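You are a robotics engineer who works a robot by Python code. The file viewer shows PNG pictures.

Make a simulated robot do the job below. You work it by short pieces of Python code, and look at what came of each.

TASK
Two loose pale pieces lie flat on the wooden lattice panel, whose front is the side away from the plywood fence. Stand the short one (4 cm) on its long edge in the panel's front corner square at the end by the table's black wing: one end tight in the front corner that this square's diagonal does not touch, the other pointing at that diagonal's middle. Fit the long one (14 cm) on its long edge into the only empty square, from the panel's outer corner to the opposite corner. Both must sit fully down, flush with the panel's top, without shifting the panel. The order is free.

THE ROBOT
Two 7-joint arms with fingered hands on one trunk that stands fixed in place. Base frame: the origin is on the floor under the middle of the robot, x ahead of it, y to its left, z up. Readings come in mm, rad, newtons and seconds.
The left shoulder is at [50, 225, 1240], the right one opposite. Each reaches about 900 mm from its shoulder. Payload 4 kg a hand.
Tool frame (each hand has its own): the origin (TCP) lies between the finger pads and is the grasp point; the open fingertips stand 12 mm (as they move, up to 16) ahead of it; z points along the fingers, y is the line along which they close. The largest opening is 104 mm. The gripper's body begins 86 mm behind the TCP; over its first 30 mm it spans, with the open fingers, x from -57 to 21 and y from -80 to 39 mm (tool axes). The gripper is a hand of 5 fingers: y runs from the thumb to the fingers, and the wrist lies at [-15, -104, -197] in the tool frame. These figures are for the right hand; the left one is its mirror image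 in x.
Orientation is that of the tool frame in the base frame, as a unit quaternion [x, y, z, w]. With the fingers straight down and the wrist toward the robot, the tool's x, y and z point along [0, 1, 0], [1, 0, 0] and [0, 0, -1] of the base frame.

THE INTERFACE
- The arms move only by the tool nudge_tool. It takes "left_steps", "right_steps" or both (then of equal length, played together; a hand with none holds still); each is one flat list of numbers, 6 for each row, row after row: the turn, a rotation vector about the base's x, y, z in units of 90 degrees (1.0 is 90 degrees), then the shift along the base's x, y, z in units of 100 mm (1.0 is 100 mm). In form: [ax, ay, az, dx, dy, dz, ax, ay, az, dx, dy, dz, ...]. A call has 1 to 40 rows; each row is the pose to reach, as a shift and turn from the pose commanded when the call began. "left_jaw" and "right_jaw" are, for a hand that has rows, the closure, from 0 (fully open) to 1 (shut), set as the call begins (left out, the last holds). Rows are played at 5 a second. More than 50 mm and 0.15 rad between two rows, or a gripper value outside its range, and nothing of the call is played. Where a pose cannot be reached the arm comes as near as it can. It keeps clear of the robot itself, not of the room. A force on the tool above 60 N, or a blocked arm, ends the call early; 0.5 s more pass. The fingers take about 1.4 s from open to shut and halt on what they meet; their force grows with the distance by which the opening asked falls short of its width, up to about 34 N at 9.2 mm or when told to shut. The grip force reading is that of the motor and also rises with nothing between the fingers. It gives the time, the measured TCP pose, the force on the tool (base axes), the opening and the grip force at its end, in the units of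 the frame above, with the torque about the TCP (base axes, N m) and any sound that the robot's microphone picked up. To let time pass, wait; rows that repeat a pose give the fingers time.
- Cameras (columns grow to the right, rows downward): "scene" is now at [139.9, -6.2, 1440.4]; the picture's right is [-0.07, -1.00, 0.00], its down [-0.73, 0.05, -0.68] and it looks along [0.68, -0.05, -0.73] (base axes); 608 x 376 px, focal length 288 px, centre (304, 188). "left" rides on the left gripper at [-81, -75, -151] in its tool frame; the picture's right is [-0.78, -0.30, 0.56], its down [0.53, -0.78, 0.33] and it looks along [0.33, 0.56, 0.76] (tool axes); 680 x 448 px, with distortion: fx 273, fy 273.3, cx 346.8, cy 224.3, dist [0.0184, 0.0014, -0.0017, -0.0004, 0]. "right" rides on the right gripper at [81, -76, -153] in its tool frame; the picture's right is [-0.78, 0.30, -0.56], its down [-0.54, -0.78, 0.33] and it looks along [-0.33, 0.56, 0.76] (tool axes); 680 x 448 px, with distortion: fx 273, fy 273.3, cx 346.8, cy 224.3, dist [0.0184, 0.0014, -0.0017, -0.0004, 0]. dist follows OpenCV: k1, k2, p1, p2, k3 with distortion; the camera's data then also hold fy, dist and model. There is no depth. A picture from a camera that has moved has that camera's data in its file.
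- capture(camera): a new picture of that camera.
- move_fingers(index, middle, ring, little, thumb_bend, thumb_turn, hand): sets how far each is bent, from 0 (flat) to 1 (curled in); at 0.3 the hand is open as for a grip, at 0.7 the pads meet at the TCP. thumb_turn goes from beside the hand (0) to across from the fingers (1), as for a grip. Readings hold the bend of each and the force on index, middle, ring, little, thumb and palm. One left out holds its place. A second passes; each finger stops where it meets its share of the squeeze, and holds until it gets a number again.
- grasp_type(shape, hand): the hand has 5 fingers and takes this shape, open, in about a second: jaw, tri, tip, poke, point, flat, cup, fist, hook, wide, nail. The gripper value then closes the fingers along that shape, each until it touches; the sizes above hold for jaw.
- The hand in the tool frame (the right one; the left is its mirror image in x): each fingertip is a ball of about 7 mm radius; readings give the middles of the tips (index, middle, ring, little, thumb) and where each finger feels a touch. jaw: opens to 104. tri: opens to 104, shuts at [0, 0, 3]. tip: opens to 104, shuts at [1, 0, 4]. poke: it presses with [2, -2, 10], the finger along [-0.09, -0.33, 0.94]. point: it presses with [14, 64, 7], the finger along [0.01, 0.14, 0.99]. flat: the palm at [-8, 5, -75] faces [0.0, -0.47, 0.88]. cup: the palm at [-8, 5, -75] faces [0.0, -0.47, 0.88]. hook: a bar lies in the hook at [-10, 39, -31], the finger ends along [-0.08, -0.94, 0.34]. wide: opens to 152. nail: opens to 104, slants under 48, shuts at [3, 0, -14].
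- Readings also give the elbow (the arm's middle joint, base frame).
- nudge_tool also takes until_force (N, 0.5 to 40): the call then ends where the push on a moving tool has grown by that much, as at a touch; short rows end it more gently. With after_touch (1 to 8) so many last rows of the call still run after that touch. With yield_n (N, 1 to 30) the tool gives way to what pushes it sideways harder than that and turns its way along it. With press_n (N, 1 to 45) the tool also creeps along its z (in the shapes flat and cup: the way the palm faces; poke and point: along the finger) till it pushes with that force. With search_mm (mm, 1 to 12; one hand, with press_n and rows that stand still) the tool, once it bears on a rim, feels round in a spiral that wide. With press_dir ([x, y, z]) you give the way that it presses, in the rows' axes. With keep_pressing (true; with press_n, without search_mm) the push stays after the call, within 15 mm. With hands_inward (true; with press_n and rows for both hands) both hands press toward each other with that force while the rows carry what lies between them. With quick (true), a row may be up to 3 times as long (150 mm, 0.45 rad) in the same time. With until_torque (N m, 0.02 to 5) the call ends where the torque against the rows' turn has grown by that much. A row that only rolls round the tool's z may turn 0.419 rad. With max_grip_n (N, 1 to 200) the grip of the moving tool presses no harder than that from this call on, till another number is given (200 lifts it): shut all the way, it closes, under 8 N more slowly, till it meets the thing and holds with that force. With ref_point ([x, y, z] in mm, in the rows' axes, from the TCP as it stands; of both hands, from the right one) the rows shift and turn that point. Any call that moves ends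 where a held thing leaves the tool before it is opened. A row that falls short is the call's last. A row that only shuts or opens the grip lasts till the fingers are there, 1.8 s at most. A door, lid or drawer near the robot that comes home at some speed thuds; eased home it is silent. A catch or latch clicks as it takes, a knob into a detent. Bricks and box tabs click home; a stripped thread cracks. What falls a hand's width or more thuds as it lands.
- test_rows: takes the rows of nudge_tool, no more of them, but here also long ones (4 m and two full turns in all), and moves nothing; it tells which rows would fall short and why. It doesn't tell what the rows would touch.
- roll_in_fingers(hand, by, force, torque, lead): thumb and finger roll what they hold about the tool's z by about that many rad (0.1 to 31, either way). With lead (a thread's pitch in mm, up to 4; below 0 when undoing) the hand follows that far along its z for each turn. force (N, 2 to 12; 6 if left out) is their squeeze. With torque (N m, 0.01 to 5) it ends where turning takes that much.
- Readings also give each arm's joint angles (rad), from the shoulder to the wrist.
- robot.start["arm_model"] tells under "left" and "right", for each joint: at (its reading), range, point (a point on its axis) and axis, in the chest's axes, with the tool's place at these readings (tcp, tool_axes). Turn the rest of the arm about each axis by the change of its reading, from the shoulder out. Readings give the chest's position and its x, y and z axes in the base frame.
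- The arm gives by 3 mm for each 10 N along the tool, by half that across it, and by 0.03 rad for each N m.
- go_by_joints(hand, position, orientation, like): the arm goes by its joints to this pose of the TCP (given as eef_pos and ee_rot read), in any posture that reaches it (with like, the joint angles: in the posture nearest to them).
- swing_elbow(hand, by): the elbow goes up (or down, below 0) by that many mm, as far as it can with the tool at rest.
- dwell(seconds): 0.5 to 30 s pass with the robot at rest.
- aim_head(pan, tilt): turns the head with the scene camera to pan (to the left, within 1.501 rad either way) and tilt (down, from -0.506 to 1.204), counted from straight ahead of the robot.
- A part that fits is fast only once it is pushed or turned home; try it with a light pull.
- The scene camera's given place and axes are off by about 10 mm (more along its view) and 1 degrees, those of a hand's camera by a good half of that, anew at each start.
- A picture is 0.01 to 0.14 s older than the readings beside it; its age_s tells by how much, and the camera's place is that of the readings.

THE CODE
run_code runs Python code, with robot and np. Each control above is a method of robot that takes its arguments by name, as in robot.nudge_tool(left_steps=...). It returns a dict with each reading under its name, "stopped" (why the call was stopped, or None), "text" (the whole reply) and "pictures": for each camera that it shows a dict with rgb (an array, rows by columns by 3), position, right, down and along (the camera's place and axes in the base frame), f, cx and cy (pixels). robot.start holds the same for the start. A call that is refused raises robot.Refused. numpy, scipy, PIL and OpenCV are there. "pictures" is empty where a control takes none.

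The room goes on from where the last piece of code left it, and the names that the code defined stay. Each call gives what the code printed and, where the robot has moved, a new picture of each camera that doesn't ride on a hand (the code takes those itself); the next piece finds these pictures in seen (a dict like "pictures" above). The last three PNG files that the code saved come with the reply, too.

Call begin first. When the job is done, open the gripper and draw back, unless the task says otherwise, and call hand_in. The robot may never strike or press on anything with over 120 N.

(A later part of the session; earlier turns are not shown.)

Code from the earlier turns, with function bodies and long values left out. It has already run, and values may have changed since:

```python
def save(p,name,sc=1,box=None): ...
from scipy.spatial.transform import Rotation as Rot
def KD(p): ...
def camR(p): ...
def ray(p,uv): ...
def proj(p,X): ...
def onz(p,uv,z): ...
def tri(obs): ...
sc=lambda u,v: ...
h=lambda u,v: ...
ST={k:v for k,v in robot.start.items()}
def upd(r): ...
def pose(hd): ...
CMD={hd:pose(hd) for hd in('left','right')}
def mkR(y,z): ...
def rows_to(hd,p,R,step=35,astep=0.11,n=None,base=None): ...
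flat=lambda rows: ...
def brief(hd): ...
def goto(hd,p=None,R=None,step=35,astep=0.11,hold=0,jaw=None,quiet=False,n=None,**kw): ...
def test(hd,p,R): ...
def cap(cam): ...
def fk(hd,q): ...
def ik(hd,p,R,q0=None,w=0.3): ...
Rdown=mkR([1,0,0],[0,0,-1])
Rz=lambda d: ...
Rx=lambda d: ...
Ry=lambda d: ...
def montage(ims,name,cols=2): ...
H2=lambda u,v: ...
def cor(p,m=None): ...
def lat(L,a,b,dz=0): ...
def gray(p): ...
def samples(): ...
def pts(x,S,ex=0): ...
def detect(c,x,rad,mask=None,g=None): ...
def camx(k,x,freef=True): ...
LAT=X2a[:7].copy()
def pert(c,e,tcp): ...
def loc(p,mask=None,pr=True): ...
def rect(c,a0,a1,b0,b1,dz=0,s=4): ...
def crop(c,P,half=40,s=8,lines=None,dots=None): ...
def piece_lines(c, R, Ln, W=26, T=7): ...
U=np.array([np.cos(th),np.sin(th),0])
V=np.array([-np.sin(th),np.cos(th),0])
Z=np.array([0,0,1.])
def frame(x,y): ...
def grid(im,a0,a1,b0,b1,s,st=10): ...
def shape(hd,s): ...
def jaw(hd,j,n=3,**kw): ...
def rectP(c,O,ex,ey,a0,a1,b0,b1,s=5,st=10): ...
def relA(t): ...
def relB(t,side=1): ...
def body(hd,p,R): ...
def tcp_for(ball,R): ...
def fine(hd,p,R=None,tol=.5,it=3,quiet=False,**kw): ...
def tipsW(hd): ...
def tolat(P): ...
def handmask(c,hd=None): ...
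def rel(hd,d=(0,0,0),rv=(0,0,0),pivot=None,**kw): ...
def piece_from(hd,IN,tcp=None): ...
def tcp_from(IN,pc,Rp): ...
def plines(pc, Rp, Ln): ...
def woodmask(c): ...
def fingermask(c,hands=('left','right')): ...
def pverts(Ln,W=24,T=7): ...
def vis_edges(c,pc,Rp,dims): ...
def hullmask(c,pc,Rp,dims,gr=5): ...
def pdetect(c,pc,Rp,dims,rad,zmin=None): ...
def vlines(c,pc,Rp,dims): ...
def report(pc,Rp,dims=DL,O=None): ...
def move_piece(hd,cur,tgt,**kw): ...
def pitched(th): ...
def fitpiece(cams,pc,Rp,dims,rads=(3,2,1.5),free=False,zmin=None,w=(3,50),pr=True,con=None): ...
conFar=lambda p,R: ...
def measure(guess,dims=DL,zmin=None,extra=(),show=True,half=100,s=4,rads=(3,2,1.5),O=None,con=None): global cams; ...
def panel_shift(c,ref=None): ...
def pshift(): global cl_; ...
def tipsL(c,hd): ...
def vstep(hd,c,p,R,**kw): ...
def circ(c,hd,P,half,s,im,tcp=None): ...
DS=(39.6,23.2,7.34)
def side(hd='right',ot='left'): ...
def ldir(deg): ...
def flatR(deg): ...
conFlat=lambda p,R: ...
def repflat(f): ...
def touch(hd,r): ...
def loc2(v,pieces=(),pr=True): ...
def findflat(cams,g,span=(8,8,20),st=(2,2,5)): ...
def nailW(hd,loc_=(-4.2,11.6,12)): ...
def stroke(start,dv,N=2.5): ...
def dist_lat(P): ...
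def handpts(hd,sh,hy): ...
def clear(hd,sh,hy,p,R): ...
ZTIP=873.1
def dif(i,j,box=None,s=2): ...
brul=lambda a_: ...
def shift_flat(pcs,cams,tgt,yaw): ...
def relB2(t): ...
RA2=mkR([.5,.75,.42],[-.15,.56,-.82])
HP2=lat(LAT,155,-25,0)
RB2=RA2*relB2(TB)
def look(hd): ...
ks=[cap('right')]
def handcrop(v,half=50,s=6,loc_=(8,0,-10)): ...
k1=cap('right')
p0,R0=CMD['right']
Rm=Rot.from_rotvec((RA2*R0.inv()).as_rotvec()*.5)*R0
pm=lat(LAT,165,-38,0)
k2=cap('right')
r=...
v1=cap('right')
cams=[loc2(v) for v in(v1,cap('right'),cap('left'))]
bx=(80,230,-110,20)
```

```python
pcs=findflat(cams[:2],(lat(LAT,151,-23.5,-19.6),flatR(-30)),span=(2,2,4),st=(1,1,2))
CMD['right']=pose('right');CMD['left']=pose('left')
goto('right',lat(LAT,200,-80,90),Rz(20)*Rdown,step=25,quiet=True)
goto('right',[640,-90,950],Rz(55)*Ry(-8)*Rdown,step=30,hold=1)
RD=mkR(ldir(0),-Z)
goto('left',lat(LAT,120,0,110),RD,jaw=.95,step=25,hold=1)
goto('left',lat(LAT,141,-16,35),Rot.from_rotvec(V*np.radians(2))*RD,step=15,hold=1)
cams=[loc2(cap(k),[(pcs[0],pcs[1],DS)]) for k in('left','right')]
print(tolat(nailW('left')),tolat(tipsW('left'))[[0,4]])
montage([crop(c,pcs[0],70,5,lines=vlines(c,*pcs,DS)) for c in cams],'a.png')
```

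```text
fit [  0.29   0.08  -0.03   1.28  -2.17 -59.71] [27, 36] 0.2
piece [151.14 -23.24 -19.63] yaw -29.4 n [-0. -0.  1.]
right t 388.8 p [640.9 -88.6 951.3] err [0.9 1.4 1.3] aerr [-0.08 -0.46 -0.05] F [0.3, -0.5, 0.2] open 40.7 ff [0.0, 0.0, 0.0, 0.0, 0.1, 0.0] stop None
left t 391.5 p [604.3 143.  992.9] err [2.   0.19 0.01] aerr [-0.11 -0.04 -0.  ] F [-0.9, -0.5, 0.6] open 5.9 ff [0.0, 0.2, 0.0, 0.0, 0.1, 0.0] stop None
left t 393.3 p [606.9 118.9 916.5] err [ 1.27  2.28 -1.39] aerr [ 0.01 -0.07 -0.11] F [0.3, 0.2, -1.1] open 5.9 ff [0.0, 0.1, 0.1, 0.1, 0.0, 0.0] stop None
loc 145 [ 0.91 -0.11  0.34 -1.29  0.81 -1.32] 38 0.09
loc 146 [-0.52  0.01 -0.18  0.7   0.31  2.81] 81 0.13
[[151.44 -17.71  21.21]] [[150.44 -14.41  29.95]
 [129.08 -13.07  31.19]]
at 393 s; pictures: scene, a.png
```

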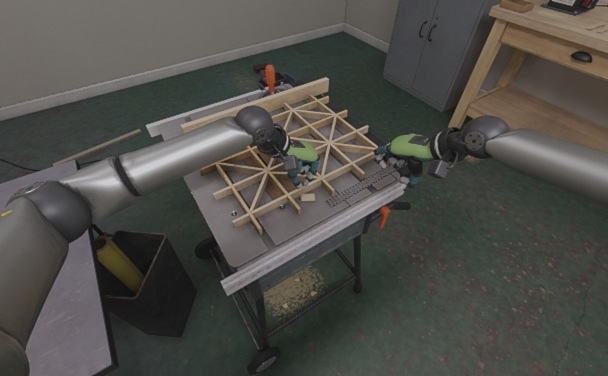

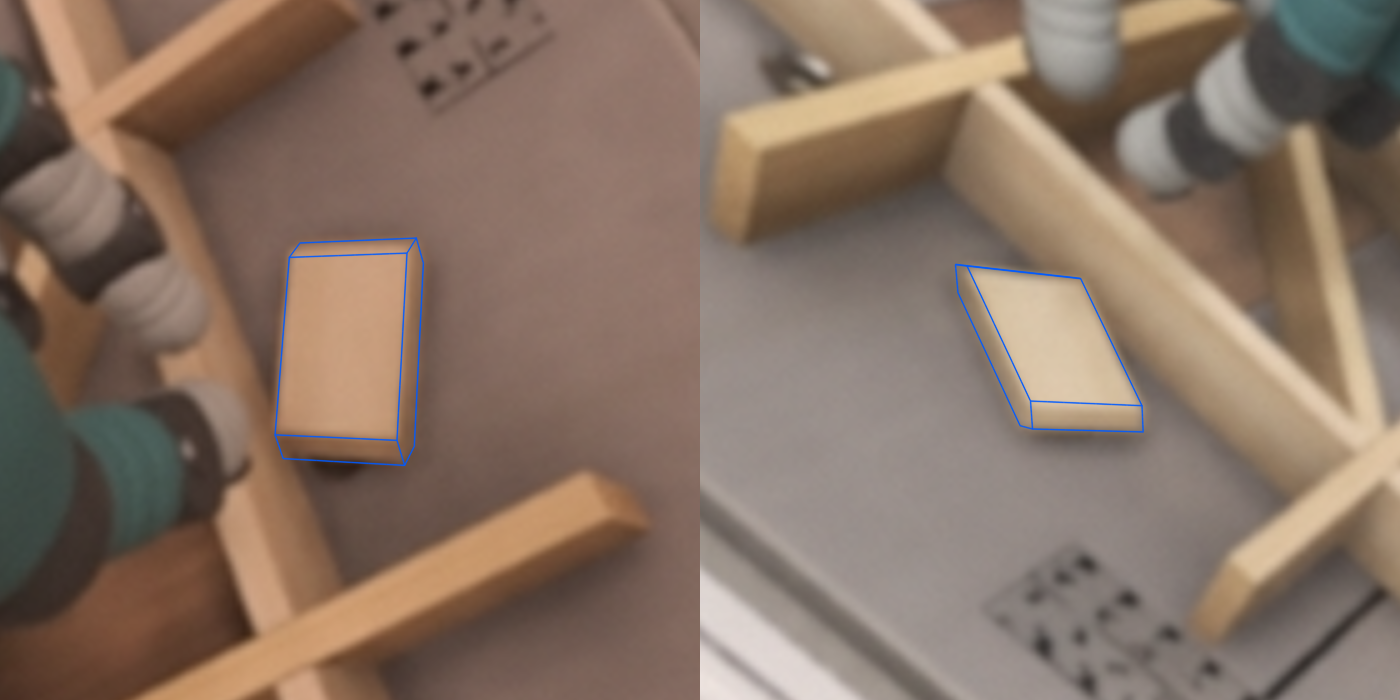

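```python
stroke((152,-20.5),(8,-24))
g=(lat(LAT,155,-35,-19.6),flatR(-30))
cams=[loc2(cap(k),[(g[0],g[1],DS)]) for k in('left','right')]
pcs=findflat(cams,g,span=(5,5,9),st=(1,1,3))
montage([crop(c,pcs[0],70,5,lines=vlines(c,*pcs,DS)) for c in cams],'a.png')
```

```text
left t 394.5 p [604.9 115.5 888. ] err [-0.28 -1.17  2.11] aerr [ 0.   -0.    0.11] F [-0.4, 0.4, 0.5] open 5.9 ff [0.0, 0.0, 0.0, 0.1, 0.1, 0.0] stop None
[[152.65 -21.5   -7.89]]
left t 397.3 p [604.3 115.4 878.5] err [-0.88 -1.27  1.61] aerr [ 0.   -0.    0.11] F [-0.2, -0.5, 0.8] open 8.6 ff [0.0, 0.0, 0.0, 0.0, 0.1, 0.1] stop stopped in row 11 (left hand): the force on the tool changed by as much as was asked; the commanded pose now lies on the row's line, as far along as the tool got
left t 398.6 p [604.7 115.3 880.7] err [ 0.4 -0.1  2.2] aerr [-0.11 -0.04  0.  ] F [0.0, -0.6, 2.2] open 7.8 ff [2.7, 0.0, 0.1, 0.0, 0.0, 0.0] stop None
[[-4.9, 10.4, 12.3], None, None, None, None] [0.2, -0.15, 2.2]
left t 400.4 p [592.8  93.1 880.1] err [-0.41  0.34 -0.6 ] aerr [ 0.11  0.04 -0.  ] F [0.8, 0.6, 2.3] open 6.7 ff [2.1, 0.0, 0.0, 0.0, 0.0, 0.1] stop None
[[-3.8, 12.3, 12.1], None, None, None, None] None
left t 401.8 p [592.6  92.1 923. ] err [-0.2 -1.  -2.1] aerr [-0.04  0.11  0.  ] F [-0.4, -0.1, -0.6] open 6.4 ff [0.0, 0.1, 0.0, 0.1, 0.1, 0.0] stop None
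loc 147 [-0.72  0.28  0.92 -0.92  0.71 -1.73] 41 0.08
loc 148 [-0.57 -0.06 -0.21  0.72  0.28  2.93] 78 0.14
fit [-0.56 -0.9  -0.03 -0.9  -2.68 41.77] [27, 30] 0.12
piece [155.25 -37.04 -19.63] yaw -30.6 n [-0.  0.  1.]
at 402 s; pictures: scene, a.png
```

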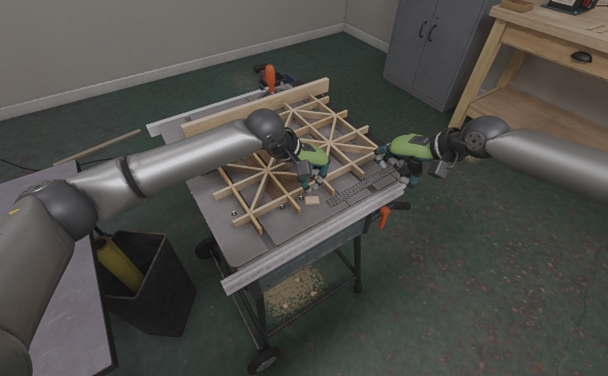

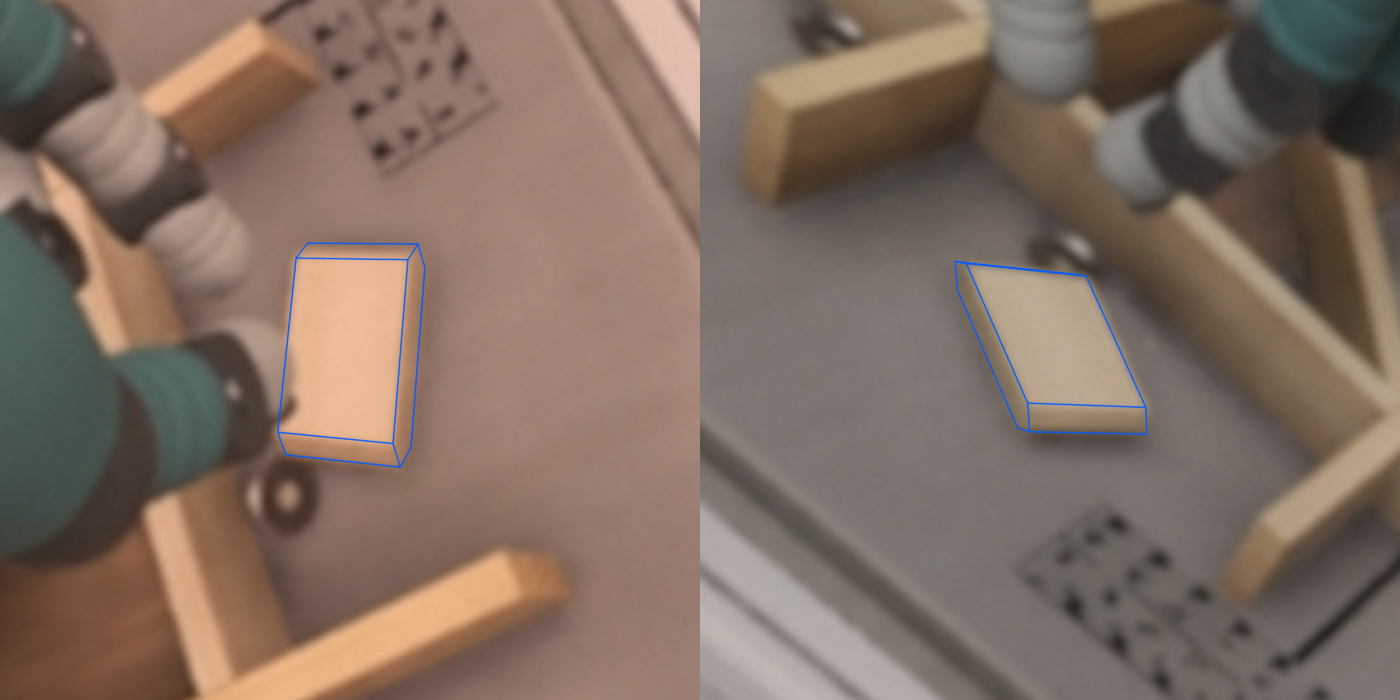

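```python
Xs=pcs[1].apply([1,0,0])*[1,1,0]
RD=mkR(Xs,-Z); pD=pcs[0].copy(); pD[2]=ZTIP+1.2
print(clear('left','tip',27.5,pD,RD))
jaw('left',.63,3)
vstep('left',cams[0],pD+[0,0,24],RD,step=8,hold=2)
c=loc2(cap('left'),[(pcs[0],pcs[1],DS)]);print(c['tcp'][0]-pD)
e=c['tcp'][0]-pD
rel('left',np.r_[-.5*e[:2],-24],step=3,hold=2,until_force=2)
c=loc2(cap('left'),[(pcs[0],pcs[1],DS)]);e=c['tcp'][0]-pD;print(e)
r=jaw('left',1.0,5,max_grip_n=2.5);brief('left');touch('left',r)
tg=lat(LAT,151,-61,-19.6);d=tg-pcs[0];d[2]=0
if min(ST['left_finger forces'][0],ST['left_finger forces'][4])>.5:
    r=rel('left',d,rv=[0,0,32],n=9,hold=1,until_force=4);touch('left',r)
    jaw('left',.74,2)
    rel('left',[0,0,48],step=8,hold=1)
g=(tg,flatR(0))
cams=[loc2(cap(k),[(g[0],g[1],DS)]) for k in('left','right')]
pcs=findflat(cams,g,span=(5,5,12),st=(1,1,3))
montage([crop(c,pcs[0],70,5,lines=vlines(c,*pcs,DS)) for c in cams],'a.png')
```

```text
(np.float64(8.4), array([ -0., -34., -14.]))
left t 404.7 p [603.   91.4 897.1] err [ 1.64  0.28 -0.08] aerr [-0.06 -0.1   0.08] F [-0.6, 0.6, -0.1] open 37.2 ff [0.1, 0.0, 0.0, 0.0, 0.1, 0.0] stop None
loc 149 [ 0.6   0.4  -0.04 -0.15  0.61 -0.19] 27 0.1
[ 2.95  0.1  22.76]
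left t 407.4 p [600.4  91.9 873.5] err [0.51 0.82 0.32] aerr [ 0.05 -0.09  0.19] F [1.0, -0.9, 0.6] open 37.2 ff [0.0, 0.1, 0.0, 0.0, 0.1, 0.0] stop None
loc 150 [ 1.27  0.28  0.14  0.24  0.83 -1.02] 20 0.12
[ 1.03  0.47 -0.66]
left t 409.1 p [600.6  90.6 875.6] err [ 0.71 -0.48  2.42] aerr [ 0.07 -0.2  -0.05] F [-0.3, 0.6, 2.4] open 25.5 ff [1.6, 0.0, 0.1, 0.1, 1.6, 0.1] stop None
[[0.6, 15.6, 8.2], None, None, None, [1.1, -17.6, 8.0]] [0.26, 0.1, 1.21]
left t 411.3 p [581.5  77.5 875.2] err [1.67 0.21 2.02] aerr [-0.41  0.01 -0.42] F [1.8, 0.2, 3.2] open 21.8 ff [1.9, 0.0, 0.0, 0.0, 2.5, 0.0] stop None
[[0.6, 15.0, 8.8], None, None, None, [0.2, -18.9, 9.3]] None
left t 414.4 p [580.1  79.4 922.2] err [0.27 2.11 1.02] aerr [-0.25  0.2   0.09] F [0.2, -0.5, -0.1] open 30.1 ff [0.1, 0.0, 0.0, 0.0, 0.0, 0.1] stop None
loc 151 [-0.18  0.47  0.23  0.41  0.68 -1.28] 29 0.1
loc 152 [-0.56 -0.12 -0.04  0.07 -0.02  3.09] 66 0.13
fit [ -0.51   0.15   0.03   0.25  -1.59 -48.38] [30, 36] 0.09
piece [150.53 -60.26 -19.57] yaw -2.8 n [-0. -0.  1.]
at 414 s; pictures: scene, a.png
```

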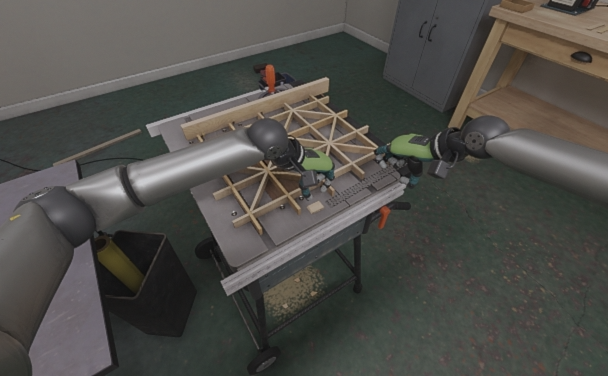

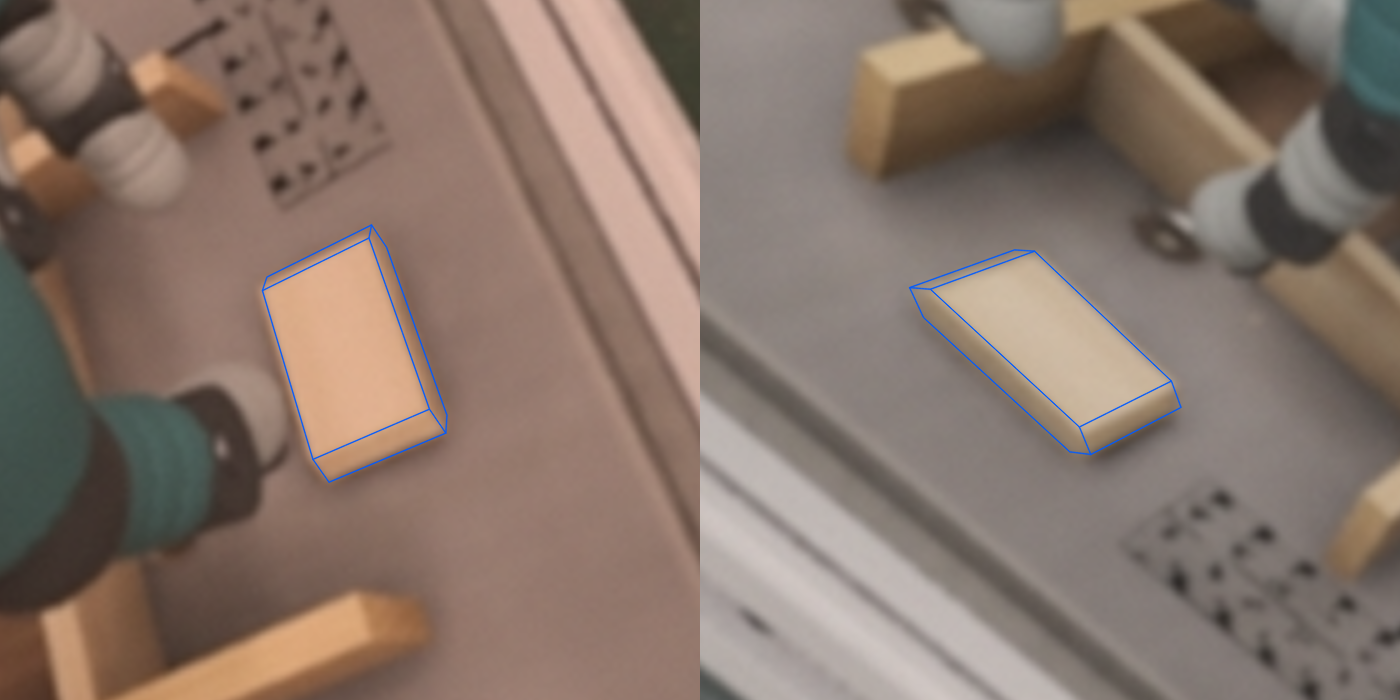

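```python
CMD['left']=pose('left');CMD['right']=pose('right')
goto('left',lat(LAT,60,20,130),Rz(-60)*Rdown,jaw=.82,step=30,quiet=True)
pObs=np.array([549,262,1005.])
goto('left',pObs,RB2,step=25,hold=1)
Xs=pcs[1].apply([1,0,0])*[1,1,0];Ws=np.cross(Z,Xs)
RN=Rot.from_rotvec(Xs*np.radians(1.0))*mkR(Ws,-Z); pN=pcs[0]+12.3*Xs; pN[2]=853.3
print(clear('right','nail',22,pN,RN),test('right',pN,RN)[:40])
jaw('right',.73,3);print(ST['right_fingertips'])
goto('right',pN+[0,0,75],RN,step=25,hold=1)
goto('right',pN+[0,0,28],RN,step=10,hold=2)
c=look('right')
f=fitpiece([c],*pcs,DS,con=conFlat,rads=(2,1.5,1.5));repflat(f)
montage([crop(cc,pcs[0],90,4,lines=vlines(cc,*pcs,DS)) for cc in(loc2(cap('left')),c)],'a.png')
```

```text
left t 418.3 p [ 549.1  259.4 1005.3] err [ 0.1 -2.6  0.3] aerr [-0.16 -0.49  0.35] F [0.8, -0.1, -0.2] open 21.4 ff [0.0, 0.0, 0.0, 0.0, 0.1, 0.0] stop None
(np.float64(2.2), array([  3.,  49., -33.])) every row is in reach
right fingertips a
[[1.8, 22.4, -14.1], [-9.2, -4.1, -47.6], [-25.4, -7.7, -55.0], [-35.8, -8.2, -61.0], [1.9, -21.8, -15.3]]
right t 421.6 p [589.5  67.9 924.7] err [ 0.51 -1.7  -3.6 ] aerr [ 0.24 -0.04  0.16] F [0.1, -0.3, 0.7] open 29.3 ff [0.1, 0.0, 0.0, 0.1, 0.0, 0.1] stop None
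right t 423.1 p [587.6  71.3 883.2] err [-1.39  1.7   1.9 ] aerr [-0.27 -0.06  0.05] F [-1.2, 0.3, -0.3] open 29.3 ff [0.1, 0.0, 0.1, 0.1, 0.0, 0.0] stop None
loc 153 [ 1.09  1.03  1.59 -0.21  0.05  0.71] 78 0.11
[159.84 -36.89  16.31 156.67 -81.    16.35] d [-2.15  1.71 31.49] (np.float64(1.4), array([  3.,  48., -33.]))
fit [ 0.85  0.06 -0.03  0.09 -0.76  2.45] [44] 0.07
piece [151.09 -59.61 -19.59] yaw -2.6 n [-0. -0.  1.]
loc 154 [ 0.55  0.9   0.05 -1.96 -1.4  -1.03] 58 0.1
at 423 s; pictures: scene, a.png
```

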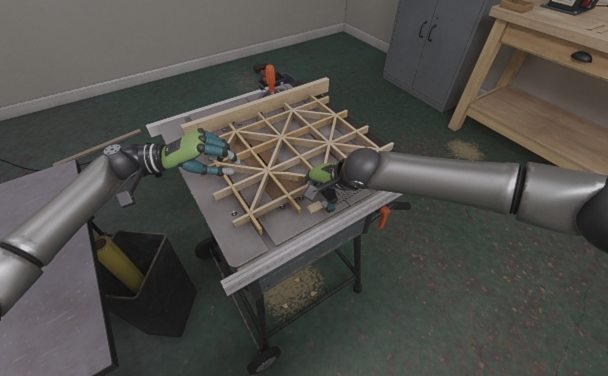

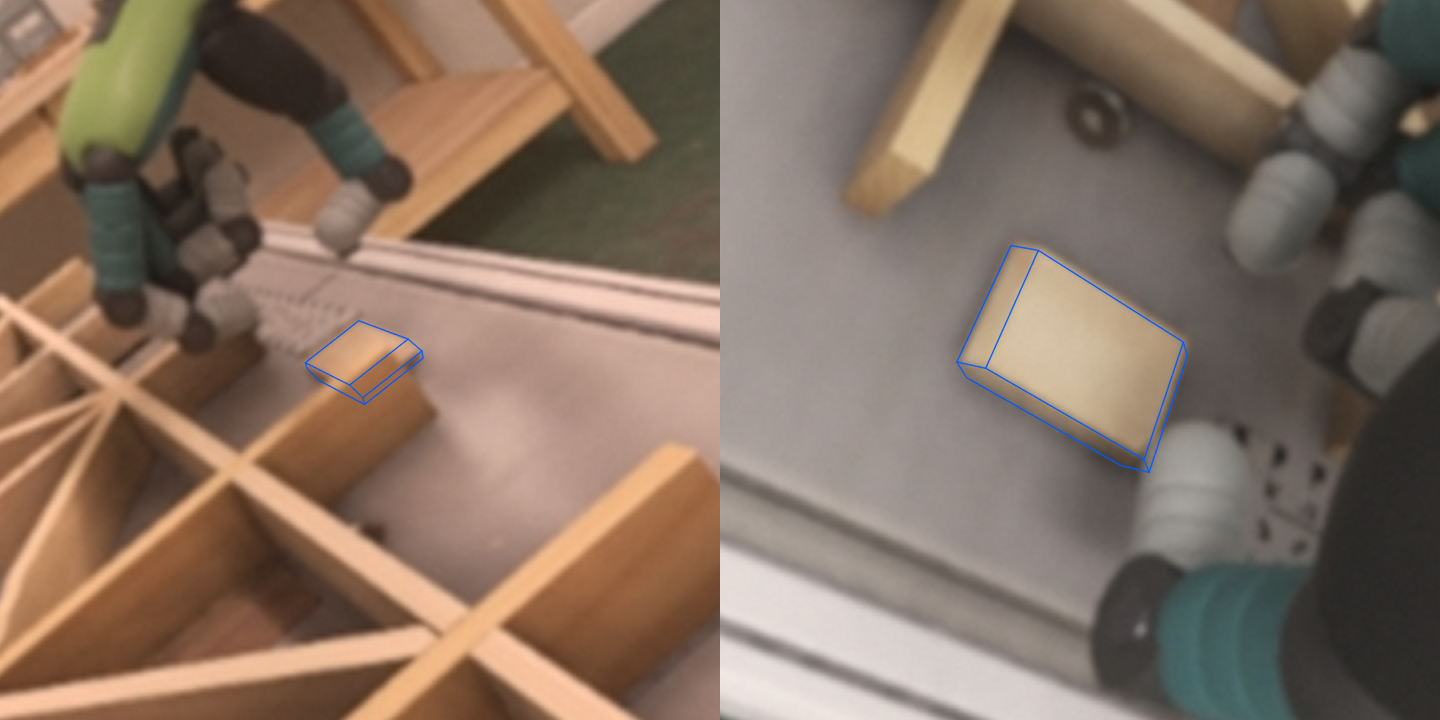

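```python
pN=0.5*(pcs[0]+f[0])+11.5*Xs-1.5*Ws; pN[2]=853.3
e=c['tcp'][0]-pN
rel('right',np.r_[-.5*e[:2],-14],step=3,hold=2,until_force=2); c=look('right'); e=c['tcp'][0]-pN
rel('right',np.r_[-.7*e[:2],-(e[2]-7)],step=2,hold=2,until_force=2); c=look('right'); e=c['tcp'][0]-pN
rel('right',np.r_[-.7*e[:2],-(e[2]-2.5)],step=1.5,hold=2,until_force=2); c=look('right')
r=rel('right',hold=7,press_n=3,keep_pressing=True);touch('right',r);c=look('right')
montage([crop(c,pcs[0],70,6)],'a.png',1)
```

```text
right t 424.7 p [589.8  69.2 868.8] err [1.28 1.15 1.5 ] aerr [-0.27 -0.06  0.05] F [0.3, -1.1, -0.4] open 29.3 ff [0.0, 0.0, 0.0, 0.0, 0.0, 0.1] stop None
loc 155 [-0.5   0.76 -0.19 -0.08  0.58  0.83] 62 0.11
[161.96 -38.12   0.13 158.8  -82.23   0.18] d [ 0.56  1.61 15.31] (np.float64(2.5), array([  3.,  48., -33.]))
right t 426.3 p [585.9  69.  861.5] err [-1.54  1.46  2.51] aerr [-0.27 -0.06  0.05] F [0.2, 0.1, -0.3] open 29.3 ff [0.0, 0.0, 0.1, 0.0, 0.0, 0.0] stop None
loc 156 [ 1.83 -0.42  0.4   0.42  1.18  1.45] 57 0.09
[161.84 -40.21  -6.58 158.71 -84.32  -6.52] d [ 0.44 -0.48  8.6 ] (np.float64(4.0), array([  3.,  50., -36.]))
right t 427.9 p [586.7  70.  855.3] err [-0.77  2.01  2.41] aerr [-0.27 -0.06  0.05] F [0.6, 0.2, 0.2] open 29.3 ff [0.0, 0.0, 0.0, 0.1, 0.0, 0.0] stop None
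loc 157 [ 0.92  0.04 -0.52 -1.03  0.06  0.26] 51 0.1
[160.73 -39.26 -13.71 157.54 -83.36 -13.65] d [-0.67  0.47  1.48] (np.float64(3.3), array([  3.,  50., -36.]))
right t 429.7 p [585.3  69.6 852.8] err [-2.17  1.61 -0.09] aerr [-0.17 -0.11  0.05] F [0.0, 0.5, 2.9] open 28.3 ff [1.6, 0.0, 0.0, 0.0, 1.2, 0.1] stop None
[[6.1, 16.9, -6.2], None, None, None, [0.4, -21.8, -7.1]] [-0.22, -0.09, 2.03]
loc 158 [ 0.57  0.28  0.5  -0.22 -0.43  2.26] 50 0.13
[159.3  -42.45 -15.25 156.88 -84.7  -14.87] d [-1.79 -0.89  0.  ] (np.float64(4.5), array([  3.,  50., -36.]))
at 430 s; pictures: scene, a.png
```

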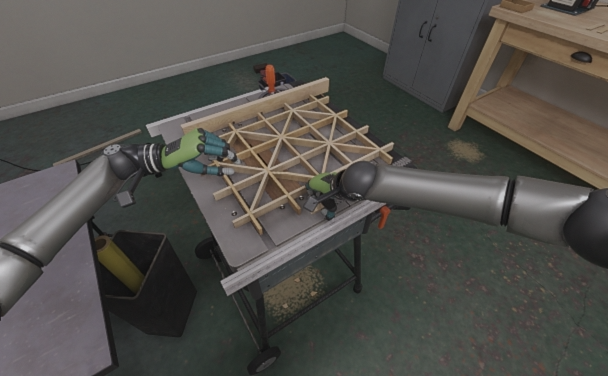

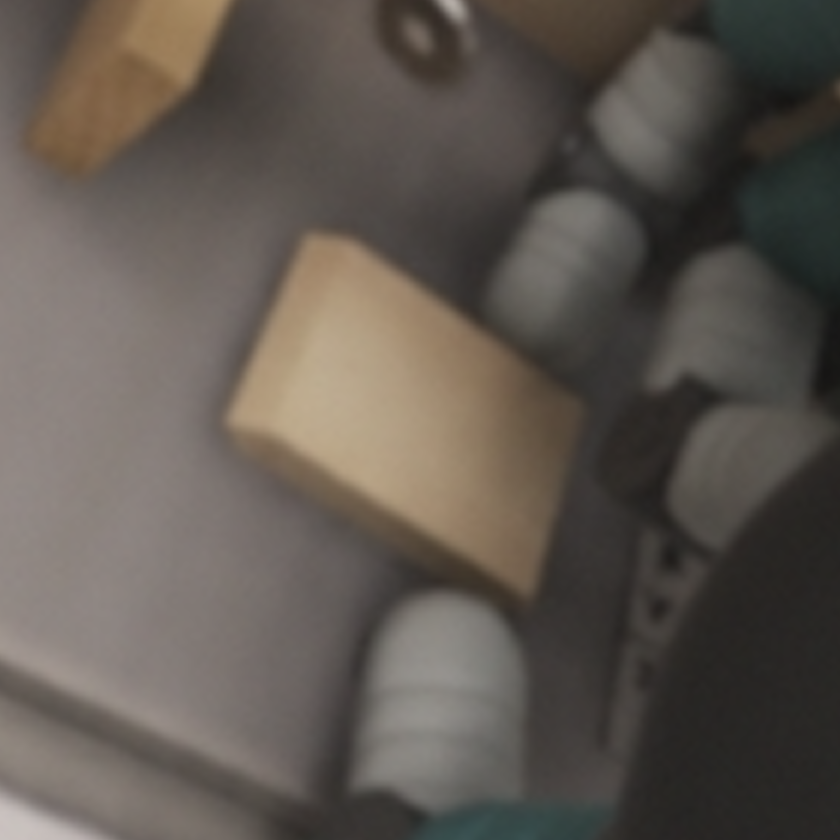

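```python
r=rel('right',jaw=1.0,hold=6,press_n=3,max_grip_n=4);touch('right',r);print(ST['right_fingertips'])
c0=look('right')
f=fitpiece([c0],pcs[0]-2.5*Ws,pcs[1],DS,con=conFlat,rads=(3,2,1.5));repflat(f)
pt_,Rt_=c0['tcp']; INR=(Rt_.inv().apply(f[0]-pt_),Rt_.inv()*f[1]);print(INR[0])
CMD['right']=pose('right')
r=rel('right',[0,0,30],step=7,hold=1);touch('right',r)
c=look('right');g=piece_from('right',INR,c['tcp']);repflat(g)
montage([crop(c0,f[0],50,7,lines=vlines(c0,*f)),crop(c,g[0],50,7,lines=vlines(c,*g,DS))],'a.png')
```

```text
right t 431.3 p [585.5  69.2 852.6] err [ 0.2 -0.4 -0.2] aerr [-0.1   0.05 -0.  ] F [0.2, 0.1, 2.9] open 19.5 ff [5.3, 0.0, 0.0, 0.1, 4.9, 0.0] stop None
[[4.1, 13.0, -11.9], None, None, None, [1.2, -13.6, -12.7]] [-0.22, -0.2, 3.22]
[[2.2, 16.2, -14.2], [-8.8, -3.0, -54.0], [-24.5, -6.1, -61.4], [-35.9, -7.0, -68.2], [1.7, -17.7, -14.8]]
loc 159 [ 0.58  0.29  0.43 -0.02 -0.49  2.48] 49 0.14
[159.31 -46.93 -15.43 158.28 -80.83 -15.34] d [-1.37 -1.01 -0.27] (np.float64(4.5), array([  3.,  50., -36.]))
fit [ -0.14  -0.28  -0.03   0.22  -0.02 -38.06] [32] 0.05
piece [150.51 -63.05 -19.6 ] yaw -5.0 n [-0. -0.  1.]
[ 10.28  -0.36 -10.32]
right t 432.6 p [586.3  70.2 881.9] err [ 0.8  1.  -0.7] aerr [0. 0. 0.] F [-0.6, 1.3, 0.2] open 18.9 ff [3.0, 0.0, 0.0, 0.0, 2.9, 0.1] stop None
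[[2.7, 10.9, -12.3], None, None, None, [2.3, -11.7, -12.9]] None
loc 160 [ 0.3   0.34 -0.33 -0.96  0.77  1.3 ] 77 0.12
[158.39 -45.06  11.9  157.88 -79.7   13.23] d [-1.75  0.09 28.27] (np.float64(3.5), array([  3.,  50., -36.]))
piece [150.13 -61.92   8.94] yaw -5.0 n [-0.  0.  1.]
at 433 s; pictures: scene, a.png
```

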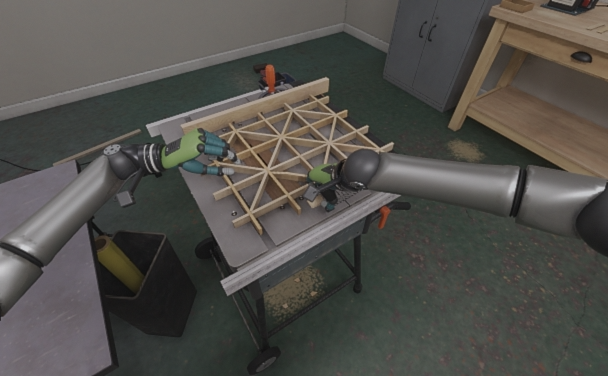

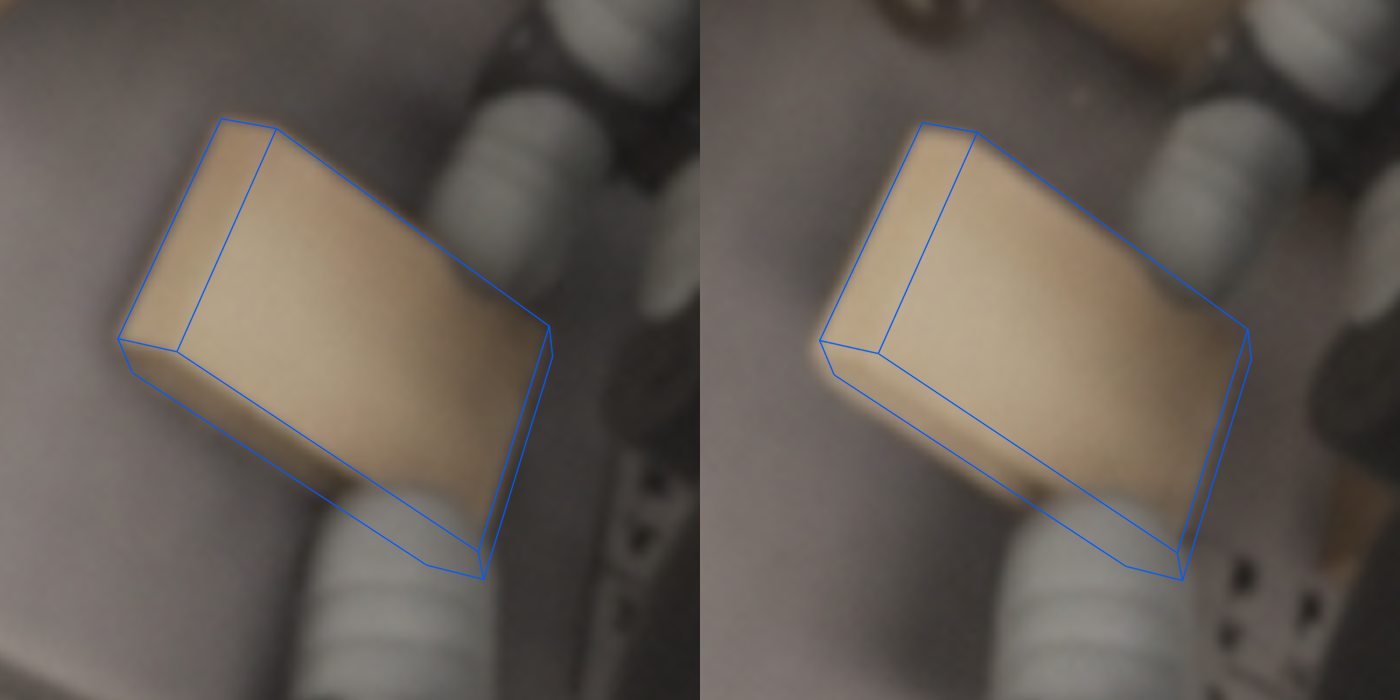

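```python
q=tolat(g[0])[0]
r=rel('right',(112.8-q[0])*U+(-0.8-q[1])*V,step=15,hold=1);touch('right',r)
if not r['stopped']:
    c=loc2(cap('right'),[(lat(LAT,112.8,-1,9),g[1],DS)]);g=piece_from('right',INR,c['tcp']);repflat(g);q=tolat(g[0])[0]
    r=rel('right',.7*(112.8-q[0])*U+.7*(-0.8-q[1])*V-(q[2]-4.5)*Z,step=1.5,hold=2,until_force=1.5);touch('right',r)
cams=[loc2(cap(k),[(lat(LAT,112.8,-1,4),g[1],DS)]) for k in('left','right')];c=cams[1];g=piece_from('right',INR,c['tcp']);repflat(g)
f=fitpiece(cams,*g,DS,rads=(3,2,1.5),w=(2,100));repflat(f);print(tipsL(c,'right'))
montage([crop(cc,f[0],50,7,lines=vlines(cc,*f)) for cc in cams]+[crop(cc,f[0],50,7) for cc in cams],'a.png')
```

```text
right t 434.1 p [603.9 136.7 881. ] err [ 1.05 -1.98 -1.6 ] aerr [-0.06  0.15  0.  ] F [-0.5, 0.1, -0.3] open 19.2 ff [4.1, 0.0, 0.1, 0.0, 3.9, 0.1] stop None
[[2.0, 11.7, -12.8], None, None, None, [2.0, -12.3, -13.1]] None
loc 161 [ 0.27 -1.16 -0.43  0.31  2.83  2.13] 76 0.12
piece [116.18  -3.76   7.97] yaw -5.0 n [0. 0. 1.]
right t 435.4 p [601.7 142.4 878. ] err [-0.97  0.57 -1.13] aerr [0.05 0.1  0.  ] F [0.1, -0.3, 0.3] open 19.2 ff [4.1, 0.0, 0.1, 0.1, 4.0, 0.0] stop None
[[2.3, 11.4, -11.5], None, None, None, [2.4, -11.8, -13.6]] [-0.25, -0.15, 0.09]
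loc 162 [ 0.65  0.64  0.01 -0.69 -1.13 -0.22] 41 0.11
loc 163 [ 0.35 -1.29 -0.93 -0.63  4.05  1.96] 71 0.13
piece [110.74  -1.37   4.48] yaw -5.0 n [ 0. -0.  1.]
fit [  0.16   0.52   0.23  20.6  -77.12  17.66] [6, 29] 0.11
piece [110.48  -0.89   4.71] yaw -4.0 n [-0.07 -0.02  1.  ]
[[118.86  14.8    8.34]
 [118.52 -19.13   8.78]]
at 435 s; pictures: scene, a.png
```

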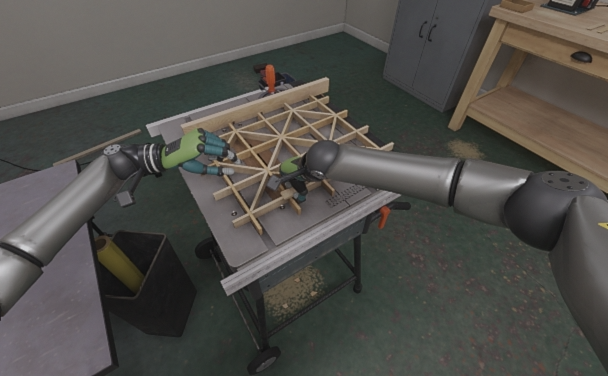

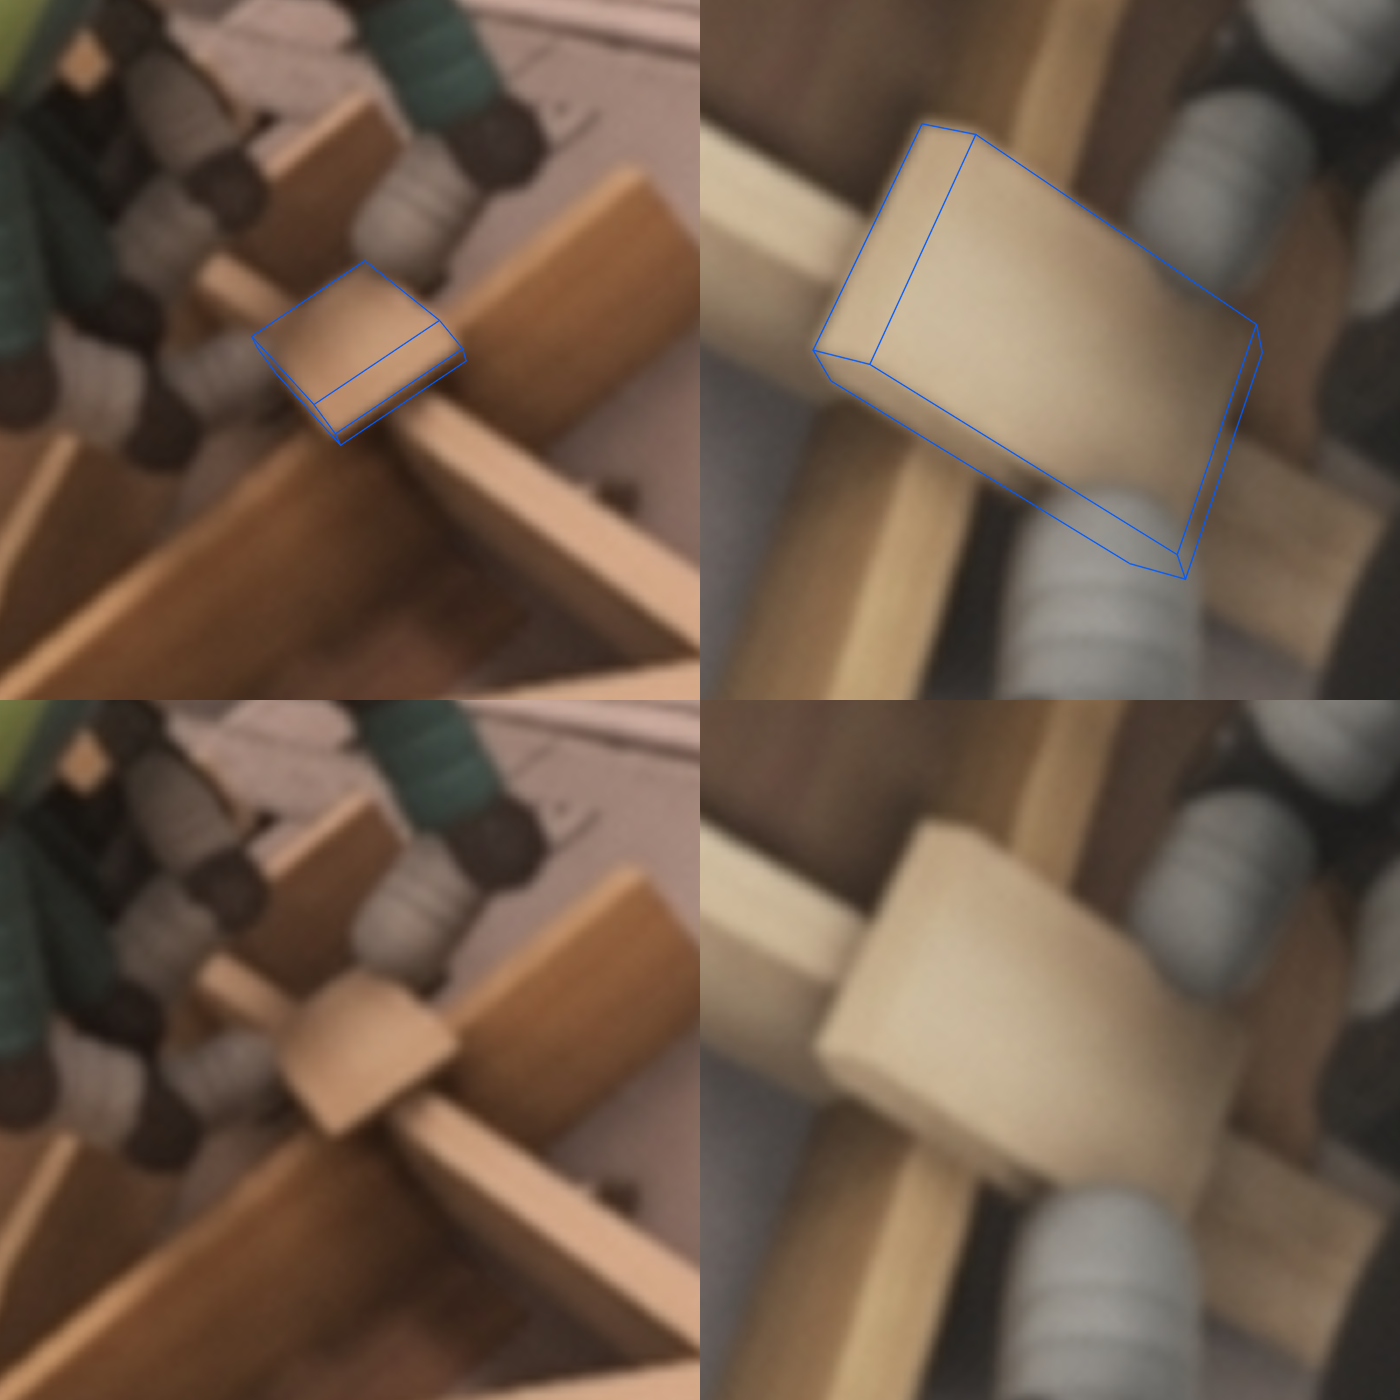

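```python
r=rel('right',-1.0*Z,n=2,hold=2,until_force=1.5);touch('right',r)
r=jaw('right',.73,3);brief('right');print(ST['right_fingertips'])
pcs=(lat(LAT,110.5,-0.9,3.67),flatR(-4))
conTop=lambda p,R:np.r_[p[2]-(LAT[2]+3.6),30*R.apply([0,0,1])[:2]]
cams=[loc2(cap(k),[(pcs[0],pcs[1],DS)]) for k in('left','right')];c=cams[1]
f=fitpiece(cams,*pcs,DS,rads=(3,2,1.5),con=conTop);repflat(f);print(tipsL(c,'right'));pcs=f[:2]
montage([crop(cc,f[0],50,7,lines=vlines(cc,*f)) for cc in cams],'a.png')
```

```text
right t 436.4 p [601.7 139.7 876.7] err [-0.97 -2.13 -1.43] aerr [0.05 0.1  0.  ] F [-0.7, 0.4, 0.6] open 19.2 ff [4.2, 0.0, 0.0, 0.1, 3.9, 0.1] stop None
[[2.5, 10.3, -13.0], None, None, None, [1.9, -12.5, -13.5]] [0.7, -0.24, 0.57]
right t 438.1 p [603.4 140.5 876.8] err [ 0.73 -1.33 -1.33] aerr [0.05 0.1  0.  ] F [0.4, 0.1, 0.3] open 27.4 ff [0.0, 0.0, 0.0, 0.1, 0.0, 0.0] stop None
[[2.7, 20.8, -14.2], [-8.6, -3.7, -47.6], [-25.0, -7.0, -54.8], [-36.5, -7.4, -62.1], [2.2, -22.9, -15.2]]
loc 164 [ 0.61  0.59  0.   -0.51 -1.4  -0.14] 39 0.09
loc 165 [-0.33 -0.15 -1.04 -0.23  3.15  2.91] 71 0.14
fit [  0.3   -1.08  -0.05   0.45  -2.89 -28.77] [7, 29] 0.09
piece [111.48  -1.44   3.62] yaw -5.6 n [-0. -0.  1.]
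[[120.51  19.56   7.31]
 [119.06 -24.13   7.8 ]]
at 438 s; pictures: scene, a.png
```

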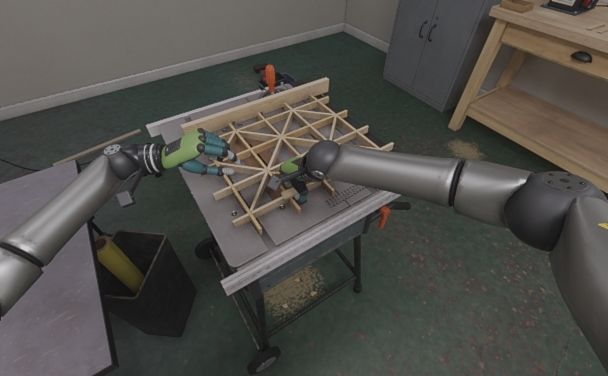

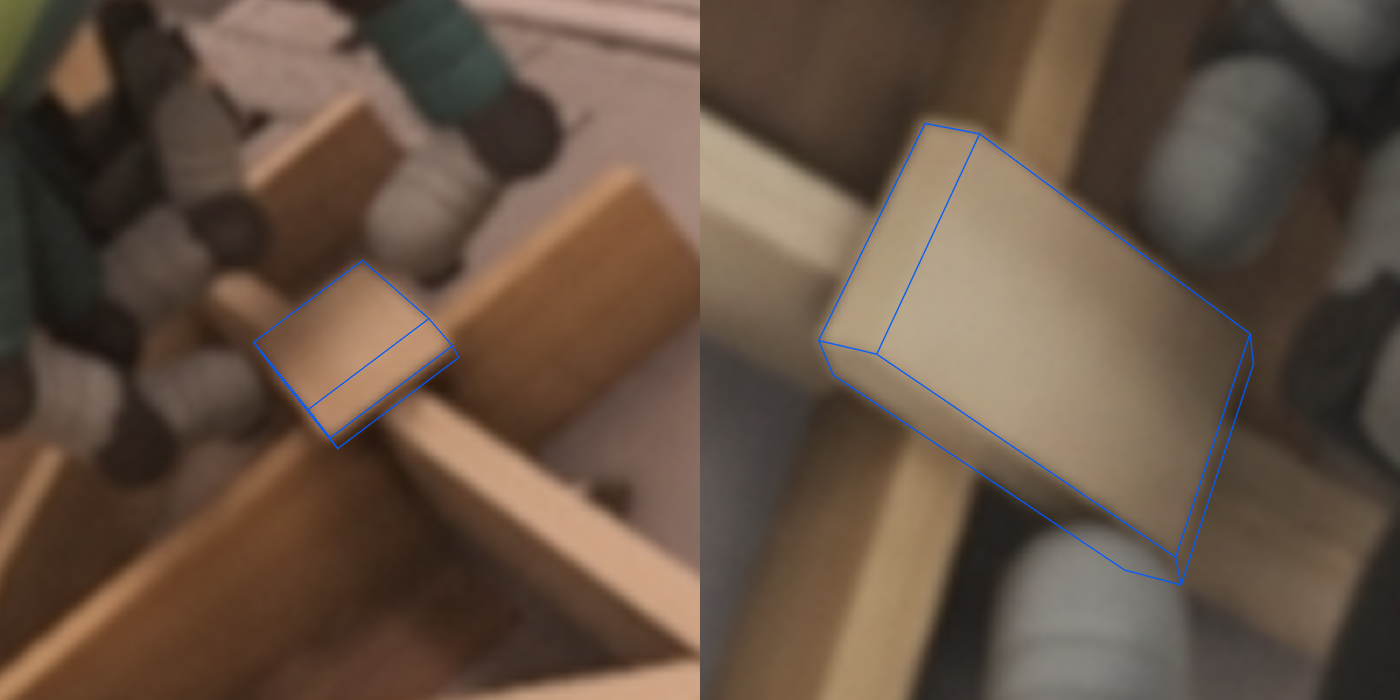

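```python
CMD['right']=pose('right')
rel('right',1.6*U+.7*V-4.6*Z,rv=[0,0,-1.5],step=1.2,hold=2,until_force=1.5)
cams=[loc2(cap(k),[(pcs[0],pcs[1],DS)]) for k in('left','right')];c=cams[1]
print(tipsL(c,'right'),tolat(tipsW('right'))[[0,4]])
montage([circ(cc,'right',pcs[0],45,8,crop(cc,pcs[0],45,8,lines=vlines(cc,*pcs,DS)),tcp=c['tcp']) for cc in cams],'a.png')
```

```text
right t 439.7 p [605.  141.1 871.8] err [-0.02  1.25 -0.4 ] aerr [-0.09  0.05  0.01] F [0.4, -0.3, -0.2] open 28.3 ff [0.0, 0.1, 0.1, 0.0, 0.0, 0.0] stop None
loc 166 [ 0.61  0.61  0.01 -0.34 -1.21  0.09] 39 0.08
loc 167 [ 0.88 -0.58  0.24 -0.75  5.46  2.97] 67 0.12
[[123.44  23.65   3.52]
 [120.33 -21.85   4.16]] [[122.43  23.36   3.38]
 [119.18 -22.13   3.81]]
at 440 s; pictures: scene, a.png
```

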